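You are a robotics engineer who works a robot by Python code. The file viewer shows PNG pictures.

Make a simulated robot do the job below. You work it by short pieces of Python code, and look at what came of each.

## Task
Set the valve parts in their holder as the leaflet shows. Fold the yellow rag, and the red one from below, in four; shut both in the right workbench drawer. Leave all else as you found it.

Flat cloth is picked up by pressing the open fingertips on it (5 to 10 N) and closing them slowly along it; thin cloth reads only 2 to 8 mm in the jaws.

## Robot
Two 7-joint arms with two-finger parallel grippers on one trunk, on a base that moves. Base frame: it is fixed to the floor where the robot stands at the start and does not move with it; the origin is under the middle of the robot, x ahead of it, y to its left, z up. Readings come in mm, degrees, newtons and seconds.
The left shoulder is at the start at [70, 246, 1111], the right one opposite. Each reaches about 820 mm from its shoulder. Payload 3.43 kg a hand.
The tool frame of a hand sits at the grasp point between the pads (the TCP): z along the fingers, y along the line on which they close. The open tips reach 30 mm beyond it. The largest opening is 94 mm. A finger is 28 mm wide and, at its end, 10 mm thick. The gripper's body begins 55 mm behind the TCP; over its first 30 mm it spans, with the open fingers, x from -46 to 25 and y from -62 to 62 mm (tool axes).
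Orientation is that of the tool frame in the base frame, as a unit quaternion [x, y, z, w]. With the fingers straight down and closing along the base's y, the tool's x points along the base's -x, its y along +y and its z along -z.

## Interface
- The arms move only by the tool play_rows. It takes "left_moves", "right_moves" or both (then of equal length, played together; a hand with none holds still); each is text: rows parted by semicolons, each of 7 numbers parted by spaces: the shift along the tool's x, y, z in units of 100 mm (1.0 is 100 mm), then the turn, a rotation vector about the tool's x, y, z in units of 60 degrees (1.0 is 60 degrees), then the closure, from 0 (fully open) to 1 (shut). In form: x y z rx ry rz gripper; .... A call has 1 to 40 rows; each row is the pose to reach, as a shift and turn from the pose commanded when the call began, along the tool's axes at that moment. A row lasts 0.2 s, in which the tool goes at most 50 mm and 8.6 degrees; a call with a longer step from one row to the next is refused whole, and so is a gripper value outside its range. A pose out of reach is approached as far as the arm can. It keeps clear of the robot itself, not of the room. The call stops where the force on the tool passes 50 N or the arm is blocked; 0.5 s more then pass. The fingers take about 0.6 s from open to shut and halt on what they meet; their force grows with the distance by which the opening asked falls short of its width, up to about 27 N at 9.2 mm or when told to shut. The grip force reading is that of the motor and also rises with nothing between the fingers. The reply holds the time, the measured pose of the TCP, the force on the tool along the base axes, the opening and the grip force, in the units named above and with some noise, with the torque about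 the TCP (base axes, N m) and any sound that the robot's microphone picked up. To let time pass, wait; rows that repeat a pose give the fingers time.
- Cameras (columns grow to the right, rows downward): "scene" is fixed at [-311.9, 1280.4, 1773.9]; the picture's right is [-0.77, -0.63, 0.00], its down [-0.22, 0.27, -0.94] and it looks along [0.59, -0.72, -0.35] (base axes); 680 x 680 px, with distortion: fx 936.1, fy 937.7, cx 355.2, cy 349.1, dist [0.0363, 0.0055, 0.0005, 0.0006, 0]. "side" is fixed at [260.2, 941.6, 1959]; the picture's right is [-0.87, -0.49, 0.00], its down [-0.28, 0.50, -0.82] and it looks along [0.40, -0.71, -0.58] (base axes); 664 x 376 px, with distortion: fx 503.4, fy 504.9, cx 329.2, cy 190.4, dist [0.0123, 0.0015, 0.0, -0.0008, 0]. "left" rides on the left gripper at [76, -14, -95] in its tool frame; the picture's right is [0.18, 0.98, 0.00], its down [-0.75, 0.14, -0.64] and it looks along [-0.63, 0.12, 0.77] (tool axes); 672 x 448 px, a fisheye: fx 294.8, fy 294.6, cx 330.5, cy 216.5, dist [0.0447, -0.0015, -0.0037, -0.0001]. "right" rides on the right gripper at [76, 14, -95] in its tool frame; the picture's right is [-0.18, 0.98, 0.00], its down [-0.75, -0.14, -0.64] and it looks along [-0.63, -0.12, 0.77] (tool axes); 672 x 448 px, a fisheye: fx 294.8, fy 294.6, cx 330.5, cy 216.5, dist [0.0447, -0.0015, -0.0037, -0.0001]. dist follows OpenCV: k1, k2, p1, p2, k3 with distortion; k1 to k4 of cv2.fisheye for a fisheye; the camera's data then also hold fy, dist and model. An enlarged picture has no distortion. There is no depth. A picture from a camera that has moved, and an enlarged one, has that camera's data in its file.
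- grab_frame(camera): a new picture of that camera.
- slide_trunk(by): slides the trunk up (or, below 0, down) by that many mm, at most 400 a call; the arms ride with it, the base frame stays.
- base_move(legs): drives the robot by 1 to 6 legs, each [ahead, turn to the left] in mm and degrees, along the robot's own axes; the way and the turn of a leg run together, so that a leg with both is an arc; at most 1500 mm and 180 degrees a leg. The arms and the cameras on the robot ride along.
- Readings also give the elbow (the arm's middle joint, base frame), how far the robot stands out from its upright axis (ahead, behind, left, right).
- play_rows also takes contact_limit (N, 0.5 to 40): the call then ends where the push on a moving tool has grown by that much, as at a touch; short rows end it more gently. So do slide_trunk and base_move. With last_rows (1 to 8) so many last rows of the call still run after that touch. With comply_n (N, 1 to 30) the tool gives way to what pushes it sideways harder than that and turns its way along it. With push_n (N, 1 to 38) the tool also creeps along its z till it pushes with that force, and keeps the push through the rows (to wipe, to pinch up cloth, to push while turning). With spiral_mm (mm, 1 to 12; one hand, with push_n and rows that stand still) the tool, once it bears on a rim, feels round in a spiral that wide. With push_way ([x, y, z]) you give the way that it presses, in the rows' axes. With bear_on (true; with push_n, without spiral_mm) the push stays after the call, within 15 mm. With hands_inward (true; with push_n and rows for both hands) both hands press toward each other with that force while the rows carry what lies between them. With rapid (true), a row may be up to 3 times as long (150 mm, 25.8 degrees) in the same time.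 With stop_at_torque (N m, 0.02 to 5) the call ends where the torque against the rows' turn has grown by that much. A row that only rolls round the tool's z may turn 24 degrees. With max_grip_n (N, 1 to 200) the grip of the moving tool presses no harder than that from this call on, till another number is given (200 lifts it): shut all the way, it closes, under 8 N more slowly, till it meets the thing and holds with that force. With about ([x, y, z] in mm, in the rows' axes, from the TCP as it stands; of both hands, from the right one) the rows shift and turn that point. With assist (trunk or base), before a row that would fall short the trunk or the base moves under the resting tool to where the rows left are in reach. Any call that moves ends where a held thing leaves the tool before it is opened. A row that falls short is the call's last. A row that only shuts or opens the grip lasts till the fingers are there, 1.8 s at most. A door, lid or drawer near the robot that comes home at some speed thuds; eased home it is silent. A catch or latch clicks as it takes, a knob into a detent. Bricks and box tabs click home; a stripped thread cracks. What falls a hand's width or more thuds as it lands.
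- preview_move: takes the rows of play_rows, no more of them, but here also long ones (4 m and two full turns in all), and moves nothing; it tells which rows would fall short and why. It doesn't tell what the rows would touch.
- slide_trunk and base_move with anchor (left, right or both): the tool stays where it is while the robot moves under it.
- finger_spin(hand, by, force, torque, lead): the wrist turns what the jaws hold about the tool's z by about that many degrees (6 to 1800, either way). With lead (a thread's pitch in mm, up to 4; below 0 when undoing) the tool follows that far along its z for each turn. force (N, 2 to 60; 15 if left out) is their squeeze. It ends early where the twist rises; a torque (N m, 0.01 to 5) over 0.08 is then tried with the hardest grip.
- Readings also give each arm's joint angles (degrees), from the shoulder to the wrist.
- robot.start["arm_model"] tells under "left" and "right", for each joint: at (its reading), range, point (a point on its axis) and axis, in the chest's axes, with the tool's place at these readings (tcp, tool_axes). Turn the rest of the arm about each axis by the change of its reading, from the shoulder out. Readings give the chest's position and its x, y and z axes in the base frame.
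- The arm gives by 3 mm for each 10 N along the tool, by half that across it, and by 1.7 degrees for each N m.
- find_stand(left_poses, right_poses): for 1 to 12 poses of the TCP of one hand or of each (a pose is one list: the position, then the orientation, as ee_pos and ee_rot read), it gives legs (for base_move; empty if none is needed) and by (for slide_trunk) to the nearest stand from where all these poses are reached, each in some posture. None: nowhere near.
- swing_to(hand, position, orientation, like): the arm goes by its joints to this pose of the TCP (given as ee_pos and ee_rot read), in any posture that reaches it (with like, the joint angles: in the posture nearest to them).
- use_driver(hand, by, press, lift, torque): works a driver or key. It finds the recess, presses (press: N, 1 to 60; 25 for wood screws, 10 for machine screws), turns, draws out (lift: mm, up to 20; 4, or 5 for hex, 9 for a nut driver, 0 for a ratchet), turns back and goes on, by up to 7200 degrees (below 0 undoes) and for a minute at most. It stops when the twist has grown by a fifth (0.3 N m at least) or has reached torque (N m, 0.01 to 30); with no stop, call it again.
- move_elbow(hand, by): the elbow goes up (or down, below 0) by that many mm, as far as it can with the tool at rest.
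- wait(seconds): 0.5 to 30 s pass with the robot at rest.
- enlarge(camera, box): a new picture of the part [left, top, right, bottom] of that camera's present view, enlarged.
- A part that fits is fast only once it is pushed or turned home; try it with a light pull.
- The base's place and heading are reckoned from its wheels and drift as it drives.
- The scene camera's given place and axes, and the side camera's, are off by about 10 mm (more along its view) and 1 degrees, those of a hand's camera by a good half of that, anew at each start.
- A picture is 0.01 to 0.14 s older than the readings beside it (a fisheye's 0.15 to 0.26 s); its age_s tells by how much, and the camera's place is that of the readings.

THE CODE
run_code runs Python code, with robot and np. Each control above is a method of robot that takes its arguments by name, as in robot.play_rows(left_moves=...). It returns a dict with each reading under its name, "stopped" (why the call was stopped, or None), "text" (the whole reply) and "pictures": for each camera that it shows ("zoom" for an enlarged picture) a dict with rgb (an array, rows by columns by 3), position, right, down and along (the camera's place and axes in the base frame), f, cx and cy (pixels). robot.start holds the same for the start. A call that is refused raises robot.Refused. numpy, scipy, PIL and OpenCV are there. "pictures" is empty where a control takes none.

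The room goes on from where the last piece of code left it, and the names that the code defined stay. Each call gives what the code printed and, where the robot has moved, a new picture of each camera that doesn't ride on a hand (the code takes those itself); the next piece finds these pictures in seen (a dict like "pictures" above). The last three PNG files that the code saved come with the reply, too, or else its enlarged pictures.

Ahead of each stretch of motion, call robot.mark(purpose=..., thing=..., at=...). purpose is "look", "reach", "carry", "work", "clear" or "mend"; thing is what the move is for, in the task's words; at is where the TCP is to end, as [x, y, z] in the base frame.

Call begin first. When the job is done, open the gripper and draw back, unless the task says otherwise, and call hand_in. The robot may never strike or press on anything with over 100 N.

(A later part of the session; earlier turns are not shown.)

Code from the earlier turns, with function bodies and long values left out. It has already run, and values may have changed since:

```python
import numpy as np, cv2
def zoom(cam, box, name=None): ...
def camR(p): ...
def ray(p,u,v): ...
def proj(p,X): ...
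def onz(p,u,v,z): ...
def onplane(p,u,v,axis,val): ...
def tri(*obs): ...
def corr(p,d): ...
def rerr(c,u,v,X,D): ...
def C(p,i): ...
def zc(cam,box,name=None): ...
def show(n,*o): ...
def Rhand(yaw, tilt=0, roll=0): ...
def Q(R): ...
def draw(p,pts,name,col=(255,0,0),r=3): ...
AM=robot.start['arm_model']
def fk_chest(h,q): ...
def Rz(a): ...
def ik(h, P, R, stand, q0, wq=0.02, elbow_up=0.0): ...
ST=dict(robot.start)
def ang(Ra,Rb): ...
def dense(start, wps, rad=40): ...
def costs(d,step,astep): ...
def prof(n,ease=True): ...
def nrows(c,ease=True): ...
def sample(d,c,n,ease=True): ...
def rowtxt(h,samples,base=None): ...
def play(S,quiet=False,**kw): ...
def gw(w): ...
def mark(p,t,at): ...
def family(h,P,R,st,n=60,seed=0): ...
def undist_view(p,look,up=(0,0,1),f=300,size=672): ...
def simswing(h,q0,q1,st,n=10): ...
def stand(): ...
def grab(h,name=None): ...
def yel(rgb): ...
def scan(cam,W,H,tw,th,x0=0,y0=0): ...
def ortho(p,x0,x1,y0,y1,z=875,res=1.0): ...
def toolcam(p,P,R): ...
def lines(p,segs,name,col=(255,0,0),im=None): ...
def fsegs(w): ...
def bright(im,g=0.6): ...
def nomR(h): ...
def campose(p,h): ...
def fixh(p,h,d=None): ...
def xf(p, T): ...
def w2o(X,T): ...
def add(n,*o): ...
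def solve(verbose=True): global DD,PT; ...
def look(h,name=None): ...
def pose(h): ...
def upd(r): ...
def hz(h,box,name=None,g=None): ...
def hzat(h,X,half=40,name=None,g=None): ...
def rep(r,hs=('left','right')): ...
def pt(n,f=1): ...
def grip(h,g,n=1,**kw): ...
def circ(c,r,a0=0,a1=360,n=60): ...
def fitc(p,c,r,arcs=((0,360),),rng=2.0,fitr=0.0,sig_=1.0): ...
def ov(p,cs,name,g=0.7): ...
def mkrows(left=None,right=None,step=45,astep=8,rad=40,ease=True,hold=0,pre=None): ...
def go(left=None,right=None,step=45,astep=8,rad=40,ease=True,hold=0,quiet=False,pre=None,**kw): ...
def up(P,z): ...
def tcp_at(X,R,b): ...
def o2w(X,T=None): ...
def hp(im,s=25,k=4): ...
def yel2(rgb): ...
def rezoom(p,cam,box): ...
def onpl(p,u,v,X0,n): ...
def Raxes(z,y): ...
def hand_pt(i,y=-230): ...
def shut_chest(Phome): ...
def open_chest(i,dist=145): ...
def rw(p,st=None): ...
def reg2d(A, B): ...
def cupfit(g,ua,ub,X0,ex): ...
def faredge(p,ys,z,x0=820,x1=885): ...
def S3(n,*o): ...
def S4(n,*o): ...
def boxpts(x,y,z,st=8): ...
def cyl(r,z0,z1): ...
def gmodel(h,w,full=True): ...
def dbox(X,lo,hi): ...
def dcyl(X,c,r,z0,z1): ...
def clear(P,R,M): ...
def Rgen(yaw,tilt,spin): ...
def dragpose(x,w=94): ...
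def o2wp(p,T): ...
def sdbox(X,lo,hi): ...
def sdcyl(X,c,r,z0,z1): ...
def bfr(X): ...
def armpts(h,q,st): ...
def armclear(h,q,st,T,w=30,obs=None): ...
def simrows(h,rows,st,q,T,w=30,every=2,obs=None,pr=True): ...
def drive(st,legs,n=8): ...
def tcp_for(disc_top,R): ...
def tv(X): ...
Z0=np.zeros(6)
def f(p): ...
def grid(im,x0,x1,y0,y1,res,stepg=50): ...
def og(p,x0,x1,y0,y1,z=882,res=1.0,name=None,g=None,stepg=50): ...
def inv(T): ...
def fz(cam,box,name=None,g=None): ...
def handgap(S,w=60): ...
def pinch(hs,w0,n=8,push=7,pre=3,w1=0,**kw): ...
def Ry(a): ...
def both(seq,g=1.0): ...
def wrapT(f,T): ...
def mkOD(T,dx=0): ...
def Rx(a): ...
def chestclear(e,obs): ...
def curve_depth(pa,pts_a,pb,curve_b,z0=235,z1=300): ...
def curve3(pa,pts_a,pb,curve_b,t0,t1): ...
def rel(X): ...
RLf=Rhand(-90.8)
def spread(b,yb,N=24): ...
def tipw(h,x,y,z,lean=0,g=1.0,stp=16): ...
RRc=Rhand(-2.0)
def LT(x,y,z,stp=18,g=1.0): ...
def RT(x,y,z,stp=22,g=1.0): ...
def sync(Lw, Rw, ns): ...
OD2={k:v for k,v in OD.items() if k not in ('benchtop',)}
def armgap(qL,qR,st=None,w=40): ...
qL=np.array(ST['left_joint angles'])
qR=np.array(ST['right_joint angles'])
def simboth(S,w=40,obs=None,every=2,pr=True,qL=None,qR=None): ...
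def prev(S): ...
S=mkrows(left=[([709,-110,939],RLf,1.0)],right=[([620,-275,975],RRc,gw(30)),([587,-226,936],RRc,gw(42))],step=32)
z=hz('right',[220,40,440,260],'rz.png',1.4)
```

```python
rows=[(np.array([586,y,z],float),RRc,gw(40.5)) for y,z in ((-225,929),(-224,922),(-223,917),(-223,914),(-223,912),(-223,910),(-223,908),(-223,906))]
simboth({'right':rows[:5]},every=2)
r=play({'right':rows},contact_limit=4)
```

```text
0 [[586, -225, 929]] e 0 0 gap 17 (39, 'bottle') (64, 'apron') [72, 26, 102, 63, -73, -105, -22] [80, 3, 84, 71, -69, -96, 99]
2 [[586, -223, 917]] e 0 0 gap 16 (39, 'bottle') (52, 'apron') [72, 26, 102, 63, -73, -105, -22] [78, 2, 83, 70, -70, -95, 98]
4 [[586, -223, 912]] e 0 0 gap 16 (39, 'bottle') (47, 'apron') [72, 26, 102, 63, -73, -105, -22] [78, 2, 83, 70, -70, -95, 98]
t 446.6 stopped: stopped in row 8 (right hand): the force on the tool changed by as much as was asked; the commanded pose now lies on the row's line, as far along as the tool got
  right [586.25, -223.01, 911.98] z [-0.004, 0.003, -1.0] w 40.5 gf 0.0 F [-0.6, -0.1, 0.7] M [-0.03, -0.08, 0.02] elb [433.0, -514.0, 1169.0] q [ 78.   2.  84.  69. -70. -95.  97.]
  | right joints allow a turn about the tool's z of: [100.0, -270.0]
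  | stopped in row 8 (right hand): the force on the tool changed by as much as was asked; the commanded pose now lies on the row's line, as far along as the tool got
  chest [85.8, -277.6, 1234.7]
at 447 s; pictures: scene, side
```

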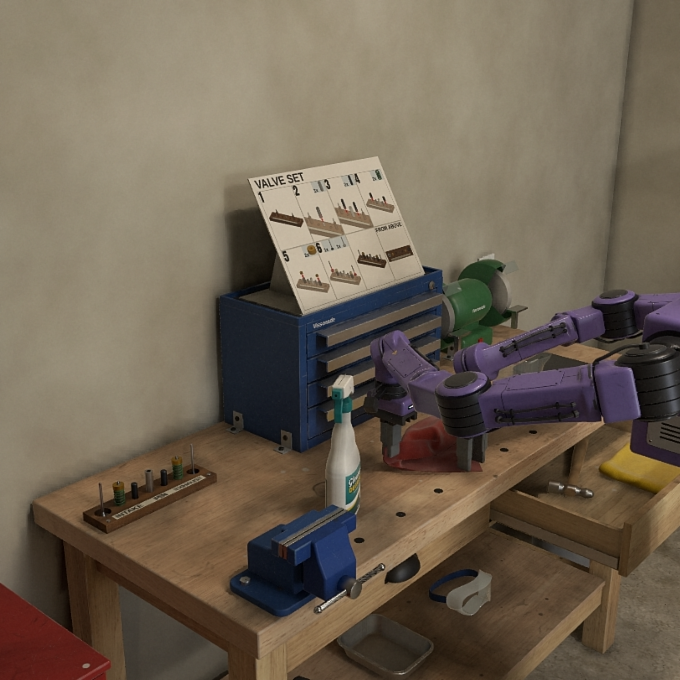

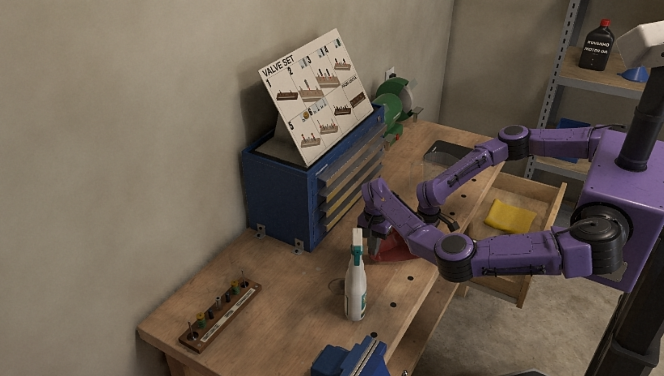

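```python
def pinch2(hs,w0,n=7,push=7,pre=3,mg=22):
    S={}
    for h in hs:
        P,R=pose(h); S[h]=[(P,R,gw(w0))]*pre+[(P,R,gw(w)) for w in np.linspace(w0,12.5,n+1)[1:]]+[(P,R,1.0)]*3
    return play(S,push_n=push,max_grip_n=mg)
r=pinch2(['right'],40.5)
look('right','r.png'); z=hz('right',[220,40,440,260],'rz.png',1.4)
zs=fz('scene',[370,370,550,520],'s1.png',1.2)
```

```text
t 454.9 stopped: None
  right [586.03, -222.54, 911.76] z [0.004, 0.003, -1.0] w 0.0 gf 2.5 F [-0.2, -0.8, 6.7] M [0.07, -0.05, -0.01] elb [434.0, -513.0, 1171.0] q [ 78.   2.  83.  69. -71. -94.  98.]
  | right joints allow a turn about the tool's z of: [100.0, -270.0]
  chest [85.0, -277.9, 1234.8]
at 455 s; pictures: scene, side, r.png, rz.png, s1.png
```

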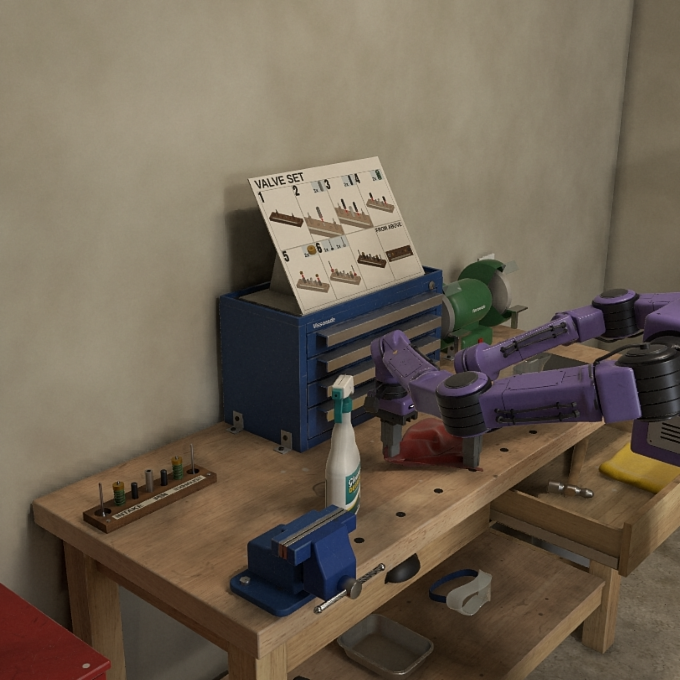

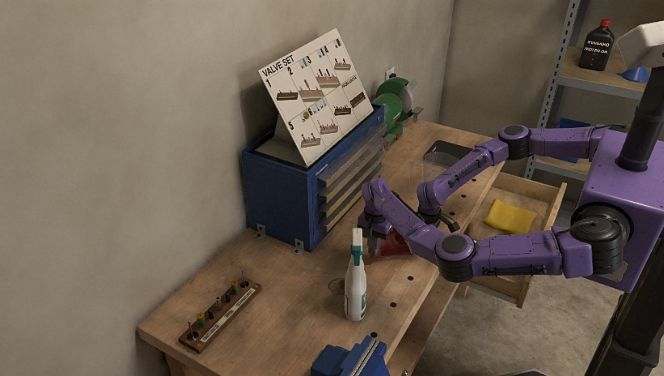

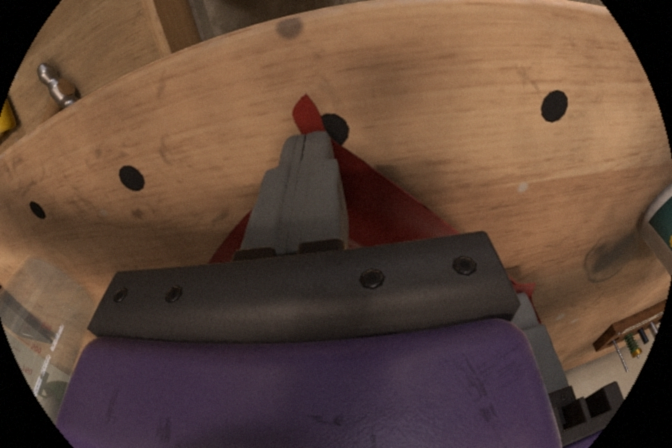

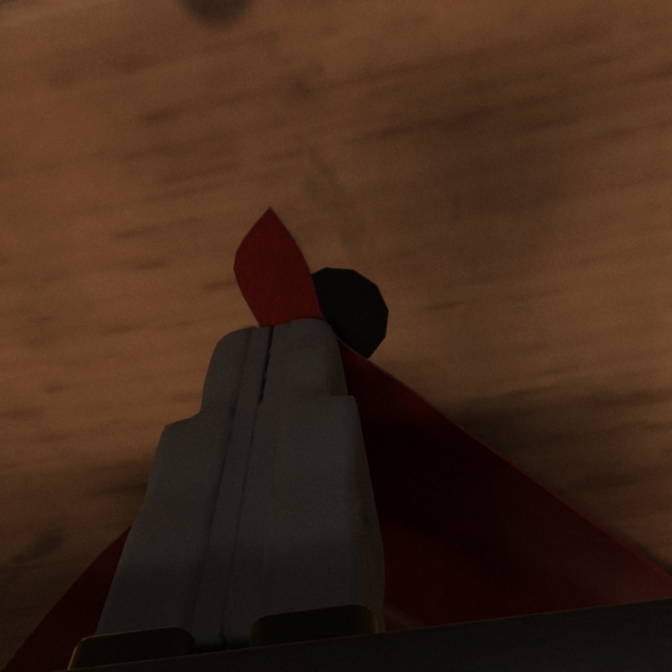

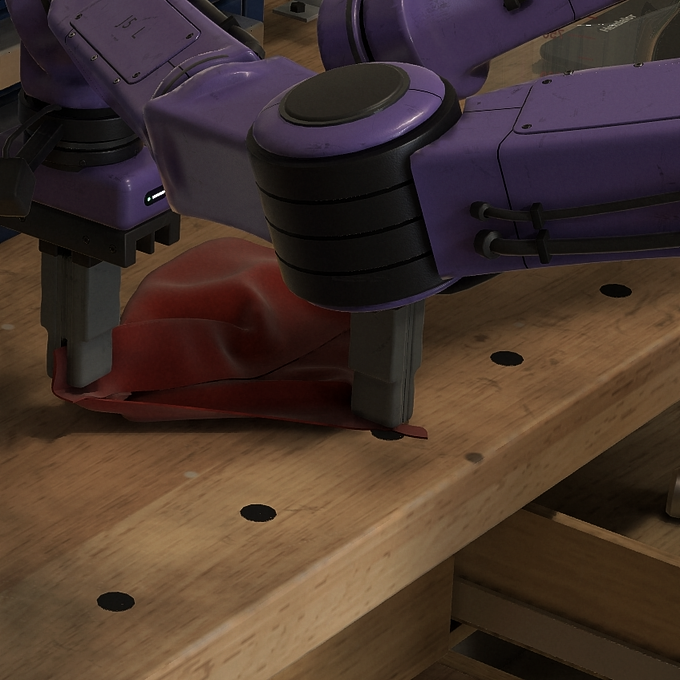

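```python
mark('mend','red rag',[592,-240,932])
rows=[(np.array([586,-223,920.]),RRc,1.0),(np.array([587,-226,928.]),RRc,gw(20)),(np.array([589,-232,933.]),RRc,gw(45)),(np.array([590,-236,934.]),RRc,gw(56))]
r=play({'right':rows})
pr=look('right','r.png'); z=hz('right',[200,20,460,280],'rz.png',1.4)
og(z,520,680,-310,-150,z=881,res=0.25,name='b.png',g=1.5,stepg=20)
zs=fz('scene',[370,370,550,520],'s1.png',1.2)
```

```text
t 456.2 stopped: None
  right [589.64, -235.97, 930.49] z [-0.003, -0.001, -1.0] w 55.8 gf 0.2 F [-0.5, 0.2, -0.2] M [-0.04, -0.05, 0.0] elb [437.0, -527.0, 1184.0] q [ 81.   5.  83.  72. -68. -96.  98.]
  | right joints allow a turn about the tool's z of: [110.0, -270.0]
  chest [85.8, -277.5, 1234.8]
at 456 s; pictures: scene, side, rz.png, b.png, s1.png
```

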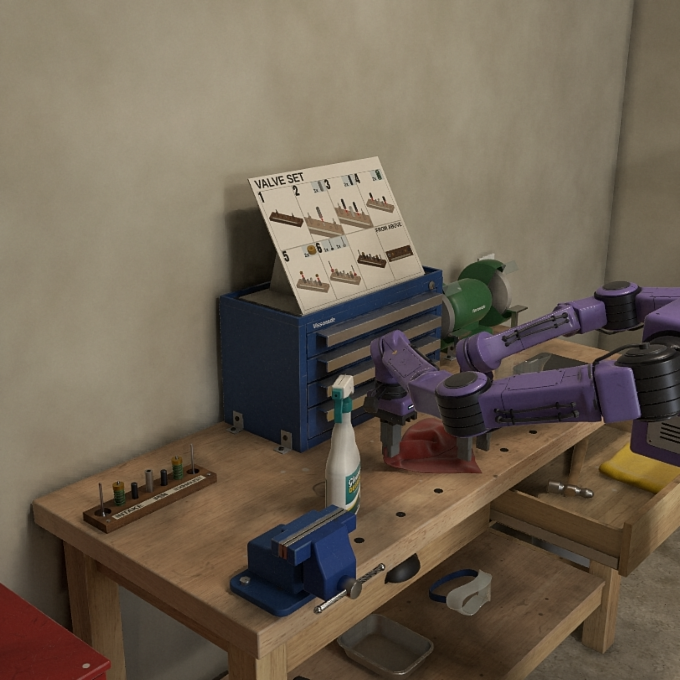

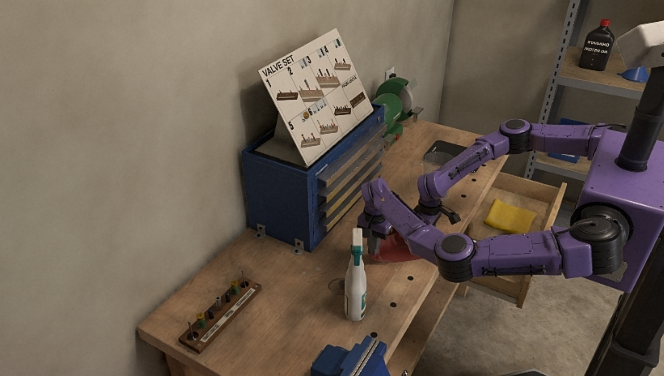

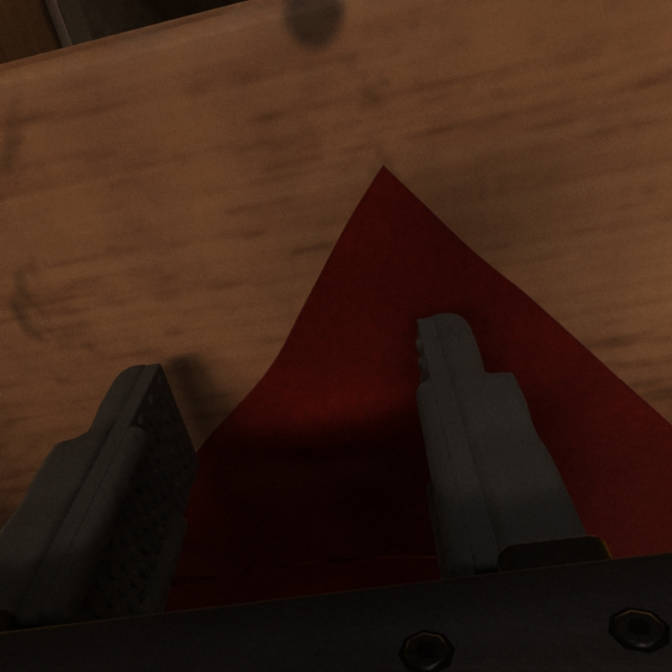

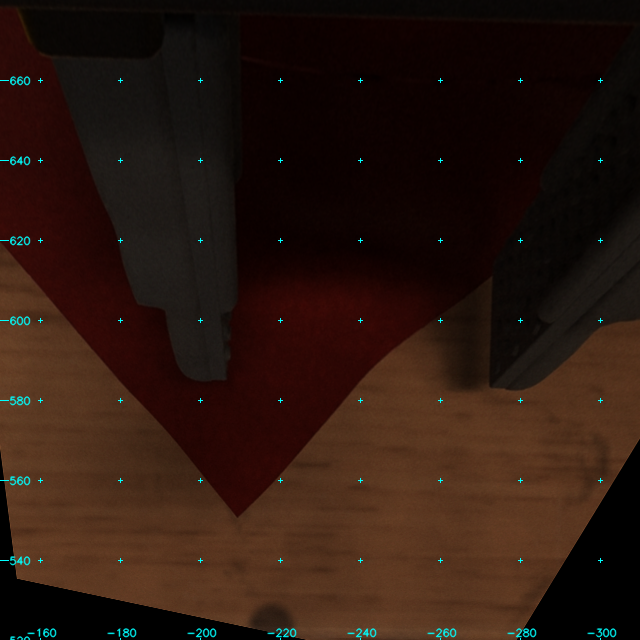

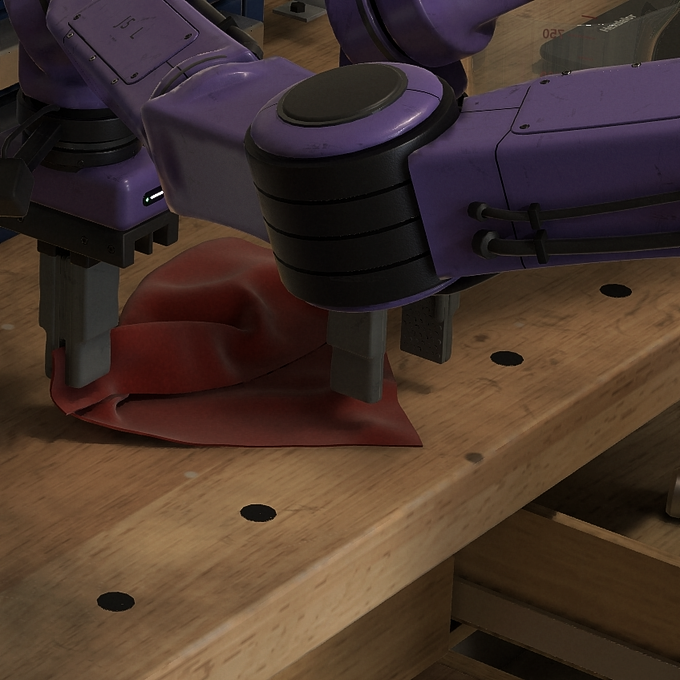

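```python
R42=Rhand(42)
S=mkrows(right=[([591.5,-224,922],R42,gw(52))],step=25,astep=8)
P=np.array([591.5,-224,0.])
S['right']+= [(np.array([591.5,-223.5,z]),R42,gw(52)) for z in (918,)]
simboth(S,every=2,w=52)
r=play(S)
rows=[(np.array([591.5,-223,z]),R42,gw(52)) for z in (915,913,911,909,907,905)]
r=play({'right':rows},contact_limit=4)
pr=look('right','r.png'); z=hz('right',[200,20,460,280],'rz.png',1.4)
```

```text
0 [[590, -235, 930]] e 0 0 gap 22 (39, 'bottle') (65, 'apron') [72, 26, 102, 62, -73, -105, -22] [80, 5, 83, 72, -68, -96, 95]
2 [[590, -232, 928]] e 0 0 gap 28 (39, 'bottle') (63, 'apron') [72, 26, 102, 62, -73, -105, -22] [79, 4, 84, 71, -69, -97, 83]
4 [[591, -228, 925]] e 0 0 gap 38 (39, 'bottle') (60, 'apron') [72, 26, 102, 62, -73, -105, -22] [78, 3, 86, 70, -70, -97, 70]
6 [[591, -225, 923]] e 0 0 gap 35 (39, 'bottle') (58, 'apron') [72, 26, 102, 62, -73, -105, -22] [77, 3, 87, 69, -71, -98, 57]
8 [[592, -224, 918]] e 0 0 gap 35 (39, 'bottle') (53, 'apron') [72, 26, 102, 62, -73, -105, -22] [76, 2, 87, 69, -72, -98, 54]
t 458.3 stopped: None
  right [591.7, -223.57, 918.11] z [-0.001, 0.0, -1.0] w 52.8 gf 0.0 F [-4.0, 3.9, 0.1] M [-0.47, -0.53, 0.05] elb [432.0, -513.0, 1164.0] q [ 76.   2.  86.  68. -72. -98.  54.]
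  | right joints allow a turn about the tool's z of: [150.0, -220.0]
  chest [86.0, -277.6, 1234.9]
t 459.8 stopped: stopped in row 5 (right hand): the force on the tool changed by as much as was asked; the commanded pose now lies on the row's line, as far along as the tool got
  right [591.11, -222.94, 912.02] z [-0.003, 0.001, -1.0] w 52.6 gf 0.0 F [0.2, 0.4, 1.2] M [-0.05, 0.01, 0.0] elb [431.0, -511.0, 1158.0] q [ 75.   2.  87.  67. -73. -98.  54.]
  | right joints allow a turn about the tool's z of: [150.0, -220.0]
  | stopped in row 5 (right hand): the force on the tool changed by as much as was asked; the commanded pose now lies on the row's line, as far along as the tool got
  chest [85.8, -277.6, 1234.3]
at 460 s; pictures: scene, side, r.png, rz.png
```

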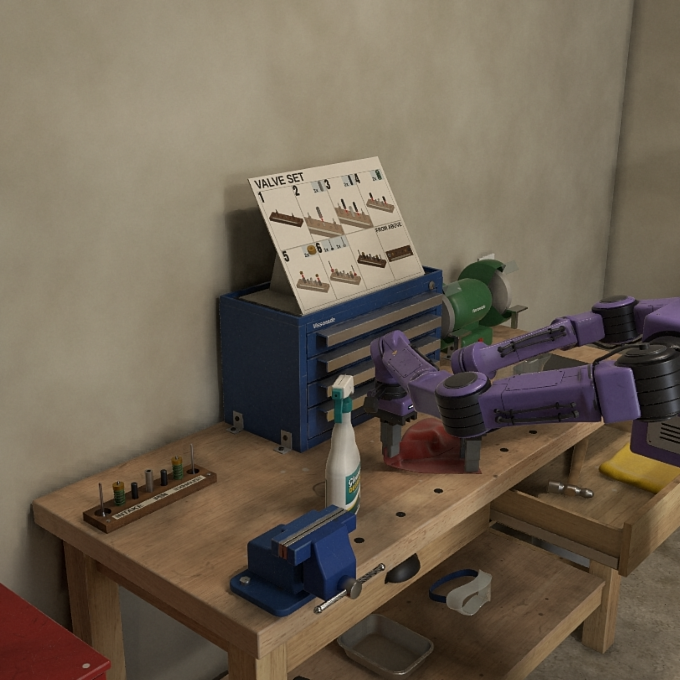

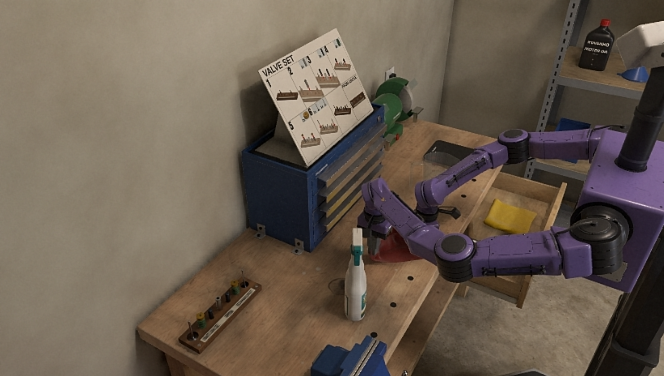

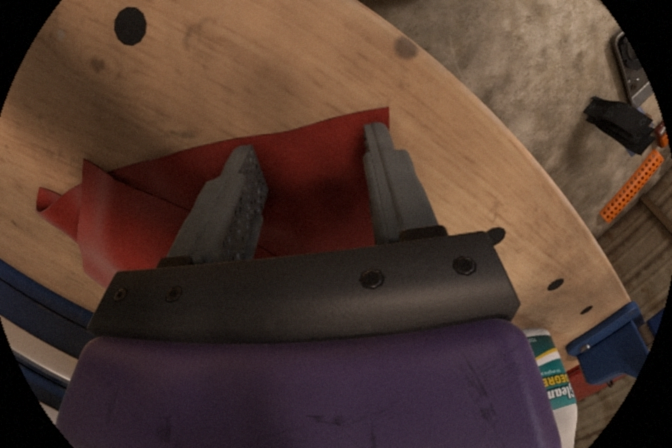

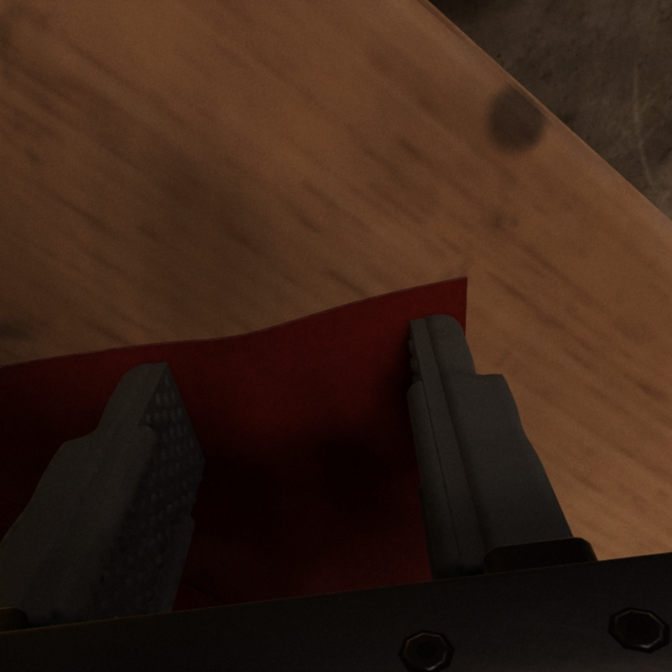

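```python
r=pinch2(['right'],52,n=8,push=7.5)
look('right','r.png'); z=hz('right',[220,40,440,260],'rz.png',1.4)
```

```text
t 469.4 stopped: None
  right [591.58, -222.86, 911.89] z [0.004, 0.001, -1.0] w 3.6 gf 26.6 F [0.1, -0.2, 7.0] M [-0.1, 0.04, 0.02] elb [431.0, -511.0, 1159.0] q [ 75.   2.  87.  68. -73. -97.  53.]
  | right joints allow a turn about the tool's z of: [150.0, -220.0]
  chest [85.1, -277.8, 1234.3]
at 469 s; pictures: scene, side, r.png, rz.png
```

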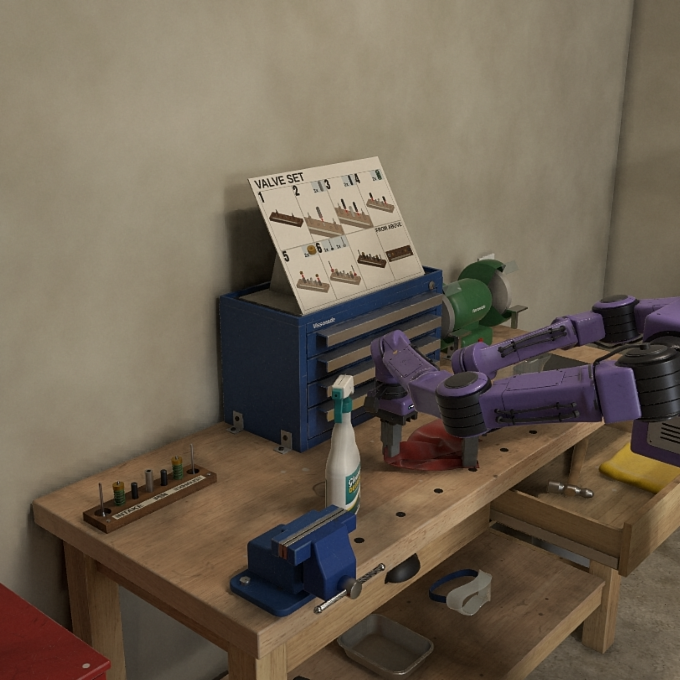

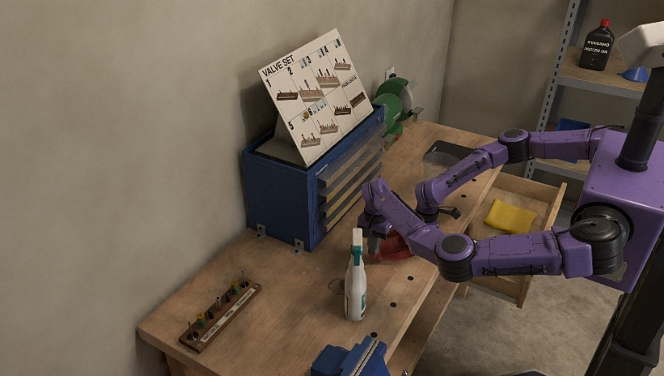

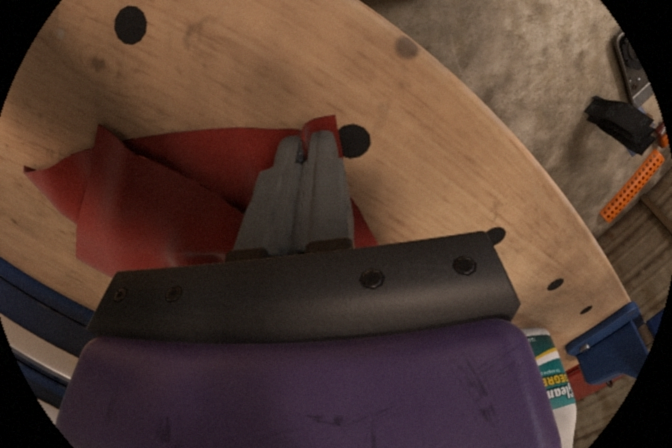

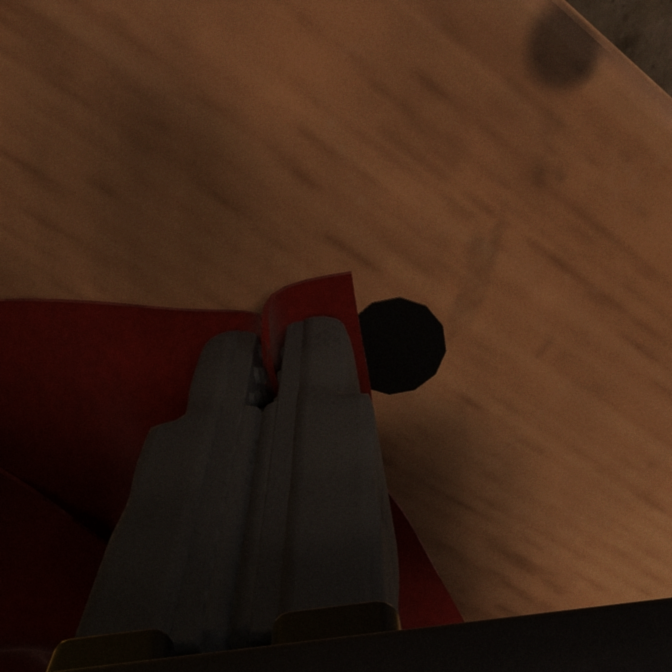

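```python
def TW(x,y,z,yaw,lean=0,g=1.0):
    R_=Ry(-lean)@Rhand(yaw); return (np.array([x,y,z],float)-R_[:,2]*30,R_,g)
Lw=[TW(695,-122,955,-105,3),TW(635,-148,1060,-140,15),TW(560,-160,1152,-175,28)]
Rw=[TW(603,-255,930,50,3),TW(585,-308,1035,65,15),TW(555,-330,1122,80,28)]
S1=sync(Lw,Rw,[4,6,7])
print([round(np.linalg.norm(a[0]+a[1][:,2]*30-b[0]-b[1][:,2]*30)) for a,b in zip(S1['left'],S1['right'])])
qL,qR=simboth(S1,every=2,w=10); prev(S1)
print()
for lx,rx,lz,rz in ((620,610,1085,1055),(700,680,1000,975),(770,740,925,920)):
    qL,qR=simboth({'left':[TW(lx,-160,lz,-178,30)],'right':[TW(rx,-330,rz,80,30)]},w=10,qL=qL,qR=qR)
```

```text
[164, 164, 163, 163, 164, 165, 167, 168, 169, 170, 171, 172, 172, 173, 173, 173, 173]
0 [[708, -112, 945], [594, -227, 918]] e 0 0 gap 32 (41, 'bottle') (53, 'apron') [73, 27, 103, 64, -73, -105, -22] [76, 3, 87, 69, -73, -98, 53]
2 [[703, -116, 962], [599, -240, 936]] e 0 0 gap 32 (42, 'bottle') (71, 'apron') [73, 29, 103, 69, -72, -107, -25] [78, 6, 88, 72, -72, -99, 50]
4 [[692, -123, 989], [601, -257, 964]] e 0 0 gap 32 (48, 'bottle') (98, 'apron') [75, 31, 104, 76, -71, -109, -28] [80, 10, 89, 78, -71, -101, 48]
6 [[669, -134, 1029], [594, -281, 1005]] e 0 0 gap 32 (65, 'bottle') (133, 'jug') [77, 35, 105, 88, -71, -112, -33] [84, 17, 90, 89, -71, -104, 48]
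8 [[638, -145, 1075], [582, -303, 1050]] e 0 0 gap 36 (89, 'bottle') (145, 'jug') [80, 39, 106, 100, -69, -116, -38] [88, 23, 92, 100, -70, -107, 47]
10 [[609, -152, 1112], [570, -315, 1086]] e 0 0 gap 36 (113, 'bottle') (143, 'jug') [83, 42, 108, 109, -67, -120, -43] [92, 27, 93, 107, -69, -110, 45]
12 [[584, -156, 1142], [559, -324, 1114]] e 0 0 gap 36 (134, 'bottle') (150, 'jug') [86, 44, 109, 116, -65, -123, -47] [95, 30, 94, 112, -69, -112, 44]
14 [[562, -159, 1164], [548, -329, 1135]] e 0 0 gap 36 (152, 'bottle') (161, 'jug') [88, 45, 110, 122, -63, -126, -51] [97, 31, 95, 117, -68, -114, 43]
16 [[546, -160, 1178], [541, -330, 1148]] e 0 0 gap 42 (164, 'bottle') (172, 'jug') [89, 46, 112, 125, -61, -127, -55] [99, 32, 96, 119, -68, -115, 42]
every row is in reach

0 [[605, -160, 1111], [595, -330, 1081]] e 0 0 gap 42 (120, 'bottle') (122, 'jug') [78, 44, 110, 118, -83, -115, -71] [89, 31, 93, 112, -86, -105, 33]
0 [[685, -160, 1026], [665, -330, 1001]] e 0 0 gap 42 (82, 'bottle') (61, 'jug') [70, 37, 106, 99, -101, -98, -87] [81, 25, 89, 94, -100, -91, 19]
0 [[755, -160, 951], [725, -330, 946]] e 0 0 gap 42 (45, 'toolchest') (26, 'jug') [67, 27, 104, 76, -110, -81, -102] [77, 17, 88, 74, -106, -78, 7]
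at 469 s; pictures: scene, side
```

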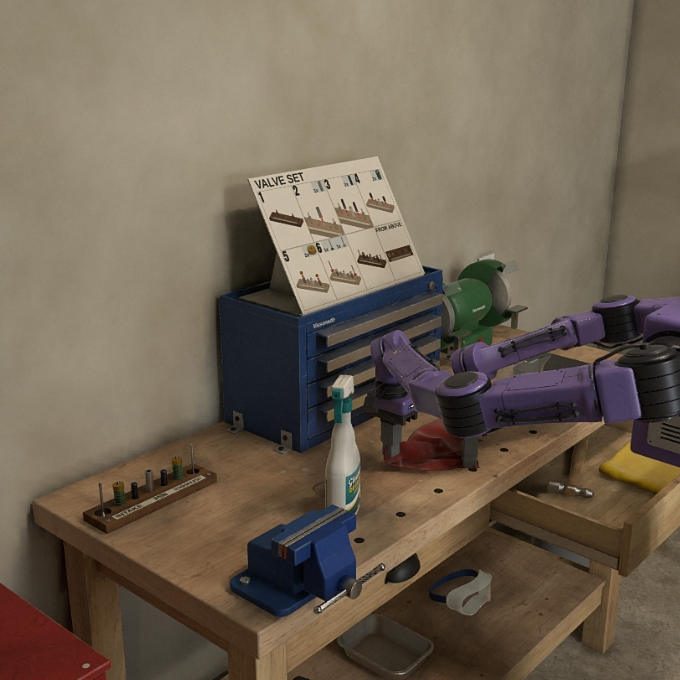

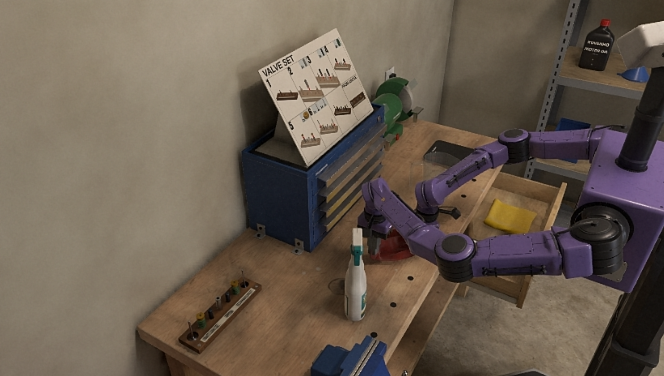

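```python
Lw=[TW(695,-122,955,-105,3),TW(635,-144,1060,-140,15),TW(556,-152,1156,-175,28)]
Rw=[TW(603,-255,930,50,3),TW(585,-304,1035,65,15),TW(552,-322,1126,80,28)]
S1=sync(Lw,Rw,[4,6,7])
mark('mend','red rag',S1['right'][-1][0])
r=play(S1)
pl=look('left','l.png'); pr=look('right','r.png')
zs=fz('scene',[410,330,590,520],'s1.png',1.2)
```

```text
t 473.3 stopped: None
  left [542.48, -151.52, 1181.39] z [0.467, 0.001, -0.884] w 2.8 gf 16.7 F [0.0, -1.4, -0.7] M [0.01, 0.01, -0.08] elb [380.0, 159.0, 1245.0] q [  90.   48.  112.  126.  -60. -126.  -55.]
  right [538.94, -321.55, 1149.38] z [0.462, -0.004, -0.887] w 3.4 gf 26.7 F [-3.0, 1.9, 0.3] M [-0.09, -0.28, -0.04] elb [408.0, -651.0, 1281.0] q [ 100.   30.   96.  118.  -67. -115.   43.]
  | left joints allow a turn about the tool's z of: [130.0, -240.0]
  | right joints allow a turn about the tool's z of: [140.0, -230.0]
  chest [85.6, -277.7, 1234.4]
at 475 s; pictures: scene, side, l.png, r.png, s1.png
```

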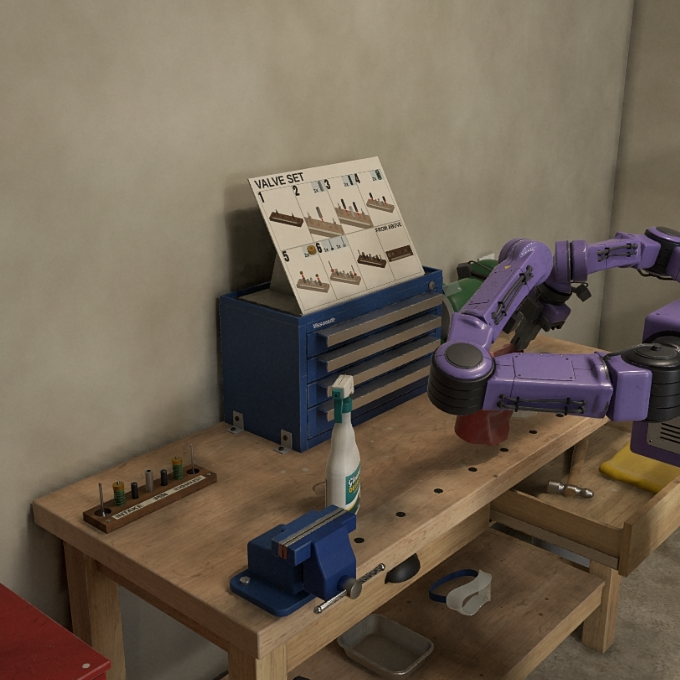

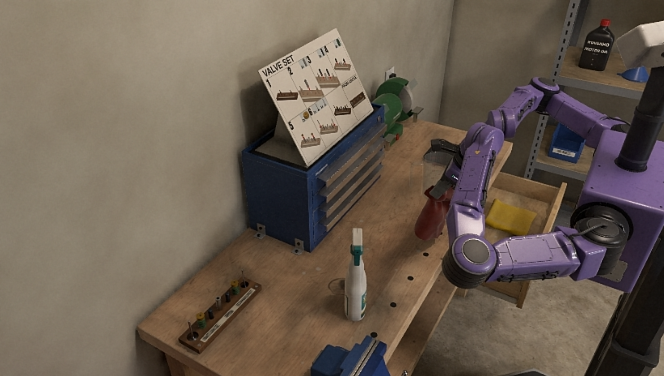

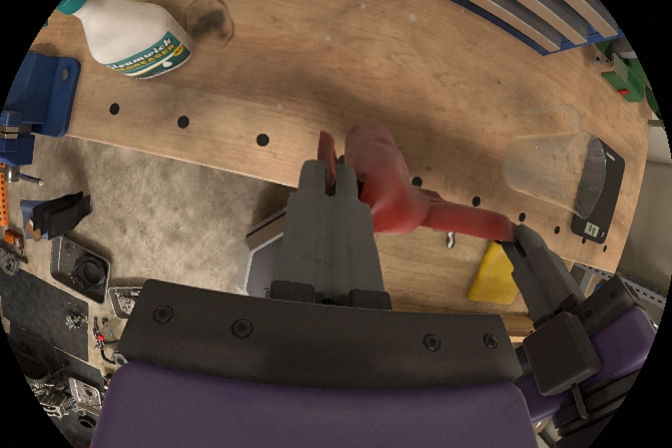

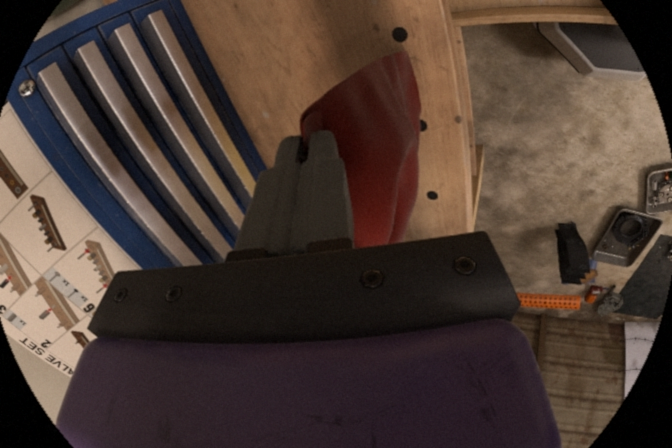

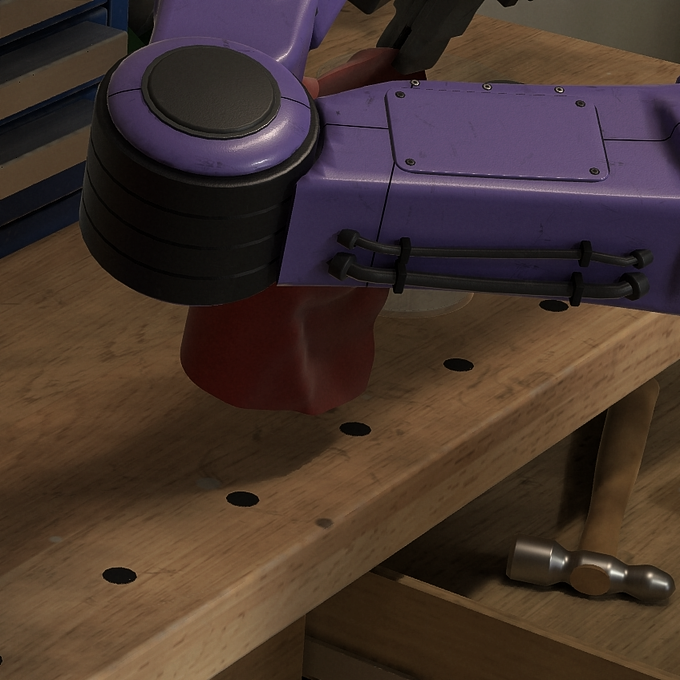

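```python
hz('left',[300,90,540,290],'lz.png',1.0)
hz('right',[270,30,460,260],'rz.png',1.5)
zd=fz('side',[395,165,475,255],'s2.png',1.5)
```

```text
at 475 s; pictures: lz.png, rz.png, s2.png
```

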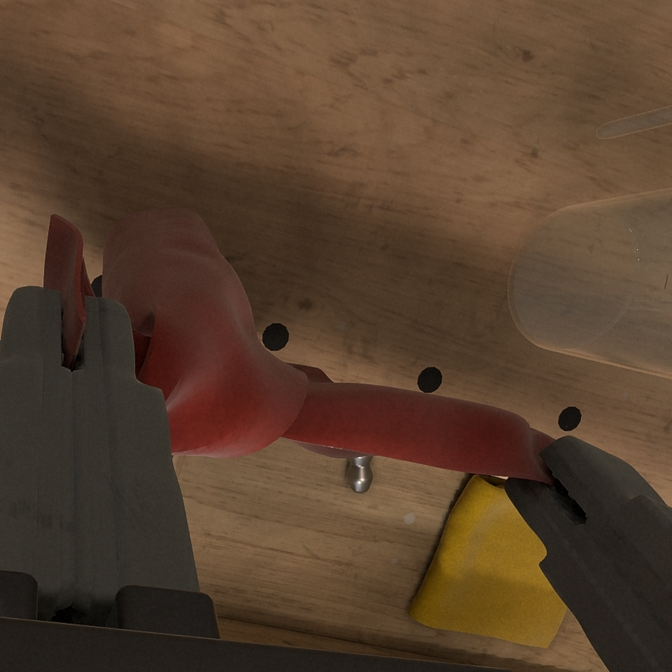

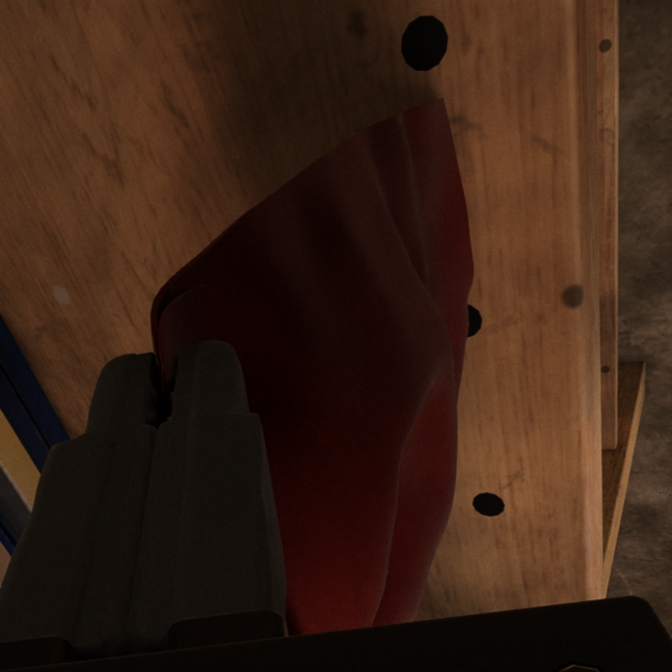

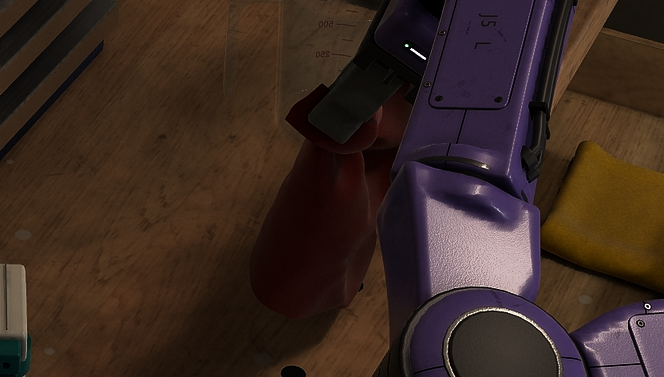

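```python
def TW2(x,y,z,yaw,lean=0,side=0,g=1.0):
    # side>0: top of the hand leans toward +y
    R_=Rx(-side)@Ry(-lean)@Rhand(yaw); return (np.array([x,y,z],float)-R_[:,2]*30,R_,g)
print(TW2(0,0,0,0,0,20)[1][:,2])
qL0=np.array(ST['left_joint angles']); qR0=np.array(ST['right_joint angles'])
for (x,z) in ((556,1156),(660,1050),(770,925)):
  for lean,side in ((28,0),(10,0),(0,0),(10,15),(25,20),(0,20)):
    q=qL0.copy()
    for yaw in np.arange(-175,1,25):
        q,e,_=ik('left',*TW2(x,-152,z,yaw,lean,side)[:2],stand(),q)
    print((x,z),lean,side,'q at yaw0',np.round(q).astype(int).tolist(),'e',round(e),'max yaw',round(172-q[6]))
```

```text
[ 0.  -0.3 -0.9]
(556, 1156) 28 0 q at yaw0 [112, 51, 90, 127, -62, -108, 112] e 0 max yaw 60
(556, 1156) 10 0 q at yaw0 [126, 44, 73, 112, -40, -103, 98] e 0 max yaw 74
(556, 1156) 0 0 q at yaw0 [133, 37, 63, 103, -26, -102, 89] e 0 max yaw 83
(556, 1156) 10 15 q at yaw0 [110, 55, 90, 115, -45, -99, 95] e 0 max yaw 77
(556, 1156) 25 20 q at yaw0 [93, 63, 108, 129, -65, -93, 102] e 0 max yaw 70
(556, 1156) 0 20 q at yaw0 [111, 54, 86, 108, -32, -99, 86] e 0 max yaw 86
(660, 1050) 28 0 q at yaw0 [77, 43, 106, 109, -88, -106, 98] e 0 max yaw 74
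(660, 1050) 10 0 q at yaw0 [96, 37, 88, 92, -61, -103, 89] e 0 max yaw 83
(660, 1050) 0 0 q at yaw0 [103, 31, 78, 81, -46, -104, 83] e 0 max yaw 89
(660, 1050) 10 15 q at yaw0 [87, 45, 98, 95, -62, -93, 80] e 0 max yaw 92
(660, 1050) 25 20 q at yaw0 [71, 52, 112, 110, -85, -84, 86] e 0 max yaw 86
(660, 1050) 0 20 q at yaw0 [91, 42, 92, 85, -46, -94, 71] e 0 max yaw 101
(770, 925) 28 0 q at yaw0 [61, 26, 115, 75, -112, -87, 72] e 0 max yaw 100
(770, 925) 10 0 q at yaw0 [77, 16, 97, 50, -80, -92, 63] e 0 max yaw 109
(770, 925) 0 0 q at yaw0 [81, -5, 101, 9, -72, -99, 46] e 0 max yaw 126
(770, 925) 10 15 q at yaw0 [75, 24, 101, 54, -72, -82, 54] e 0 max yaw 118
(770, 925) 25 20 q at yaw0 [61, 33, 114, 75, -96, -69, 61] e 0 max yaw 111
(770, 925) 0 20 q at yaw0 [77, 12, 103, 29, -57, -94, 42] e 0 max yaw 130
at 475 s; pictures: none, as the robot has not moved
```

```python
print(pose('left')[0],pose('right')[0])
N=13
u=np.arange(1,N+1)/N; u=0.55*u+0.45*(3*u**2-2*u**3)
S={'left':[TW2(556,-152,1156,-175+228*v,28,0) for v in u]}
print(np.round(np.diff(np.r_[0,228*u]),1))
simboth(S,every=2,w=10); prev(S)
```

```text
[ 542.3 -151.5 1181.5] [ 538.8 -321.5 1149.3]
[11.4 14.5 17.  18.9 20.3 21.2 21.5 21.2 20.3 18.9 17.  14.5 11.4]
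0 [[542, -152, 1182]] e 0 0 gap 37 (173, 'bottle') (179, 'jug') [92, 48, 110, 127, -60, -125, -45] [100, 30, 96, 118, -67, -115, 43]
2 [[542, -152, 1182]] e 0 0 gap 38 (180, 'bottle') (179, 'jug') [96, 49, 106, 127, -61, -121, -15] [100, 30, 96, 118, -67, -115, 43]
4 [[542, -152, 1182]] e 0 0 gap 37 (189, 'bottle') (179, 'jug') [101, 50, 101, 127, -61, -117, 23] [100, 30, 96, 118, -67, -115, 43]
6 [[542, -152, 1182]] e 0 0 gap 37 (199, 'bottle') (179, 'jug') [106, 50, 96, 127, -62, -113, 63] [100, 30, 96, 118, -67, -115, 43]
8 [[542, -152, 1182]] e 0 0 gap 38 (202, 'bottle') (179, 'jug') [111, 51, 91, 127, -62, -109, 103] [100, 30, 96, 118, -67, -115, 43]
10 [[542, -152, 1182]] e 0 0 gap 37 (192, 'bottle') (179, 'jug') [115, 51, 87, 127, -62, -105, 138] [100, 30, 96, 118, -67, -115, 43]
12 [[542, -152, 1182]] e 0 0 gap 16 (204, 'bottle') (179, 'jug') [118, 50, 83, 127, -62, -103, 163] [100, 30, 96, 118, -67, -115, 43]
left hand would fall short: row 10, 11, 12 (row 10: joint 6, 7 at its end (1 is at the shoulder); short by 2.0 mm and 36.0 degrees; another posture of the arm reaches the last pose; with assist the robot looks for a place from which the rows are in reach)
at 475 s; pictures: scene, side
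```

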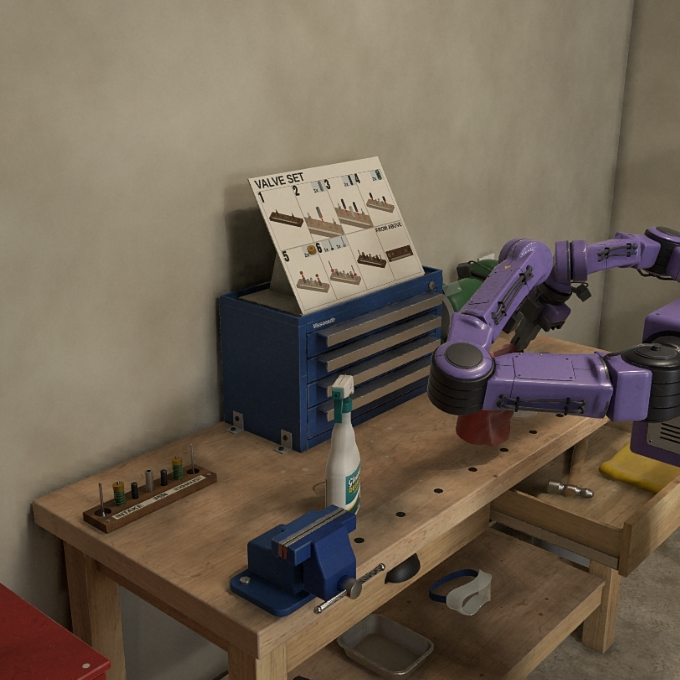

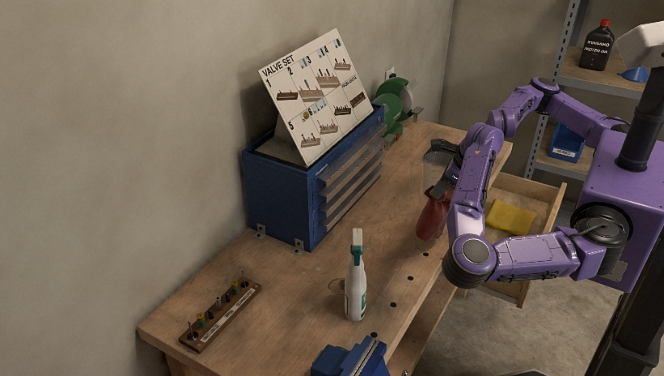

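```python
def seq(x,z,lean,side,yaw1,y=-152):
    rows=[]
    ys=np.linspace(-175,yaw1,17)[1:]
    for i,yw in enumerate(ys):
        f=min(1,(i+1)/8)
        rows.append(TW2(556+(x-556)*f,y,1156+(z-1156)*f,yw,28+(lean-28)*f,side*f))
    return rows,ys
for (x,z,lean,side,y1) in ((556,1156,28,25,65),(556,1156,45,20,55),(556,1156,40,35,60),(500,1070,20,20,65),(660,1140,35,20,70),(760,1140,45,20,75),(700,1130,30,30,85)):
    rows,ys=seq(x,z,lean,side,y1)
    t=robot.preview_move(left_moves=rowtxt('left',rows))['text']
    print((x,z,lean,side,y1),np.round(ys[-6:]),t[:200])
```

```text
(556, 1156, 28, 25, 65) [-10.   5.  20.  35.  50.  65.] left hand would fall short: row 12, 13, 14, 15, 16 (row 12: joint 3, 7 at its end (1 is at the shoulder); short by 2.0 mm and 65.0 degrees; another posture of the arm reaches the last pose; with assis
(556, 1156, 45, 20, 55) [-17.  -2.  12.  26.  41.  55.] left hand would fall short: row 12, 13, 14, 15, 16 (row 12: joint 3, 4, 7 at its end (1 is at the shoulder); short by 1.0 mm and 58.0 degrees; another posture of the arm reaches the last pose; with as
(556, 1156, 40, 35, 60) [-13.   1.  16.  31.  45.  60.] left hand would fall short: row 11, 12, 13, 14, 15, 16 (row 11: joint 4 at its end (1 is at the shoulder); short by 2.0 mm and 75.0 degrees; another posture of the arm reaches the last pose; with assi
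(500, 1070, 20, 20, 65) [-10.   5.  20.  35.  50.  65.] left hand would fall short: row 12, 13, 14, 15, 16 (row 12: joint 4 at its end (1 is at the shoulder); short by 2.0 mm and 141.0 degrees; another posture of the arm reaches the last pose; with assist 
(660, 1140, 35, 20, 70) [-7.  9. 24. 39. 55. 70.] left hand would fall short: row 12, 13, 14, 15, 16 (row 12: joint 7 at its end (1 is at the shoulder); short by 1.0 mm and 73.0 degrees; another posture of the arm reaches the last pose; with assist t
(760, 1140, 45, 20, 75) [-3. 12. 28. 44. 59. 75.] left hand would fall short: row 11, 12, 13, 14, 15, 16 (row 11: joint 7 at its end (1 is at the shoulder); short by 0.0 mm and 89.0 degrees; another posture of the arm reaches the last pose; with assi
(700, 1130, 30, 30, 85) [ 4. 20. 36. 52. 69. 85.] left hand would fall short: row 11, 12 (row 11: joint 7 at its end (1 is at the shoulder); short by 2.0 mm and 82.0 degrees; another posture of the arm reaches the last pose; with assist the robot loo
at 475 s; pictures: scene, side
```

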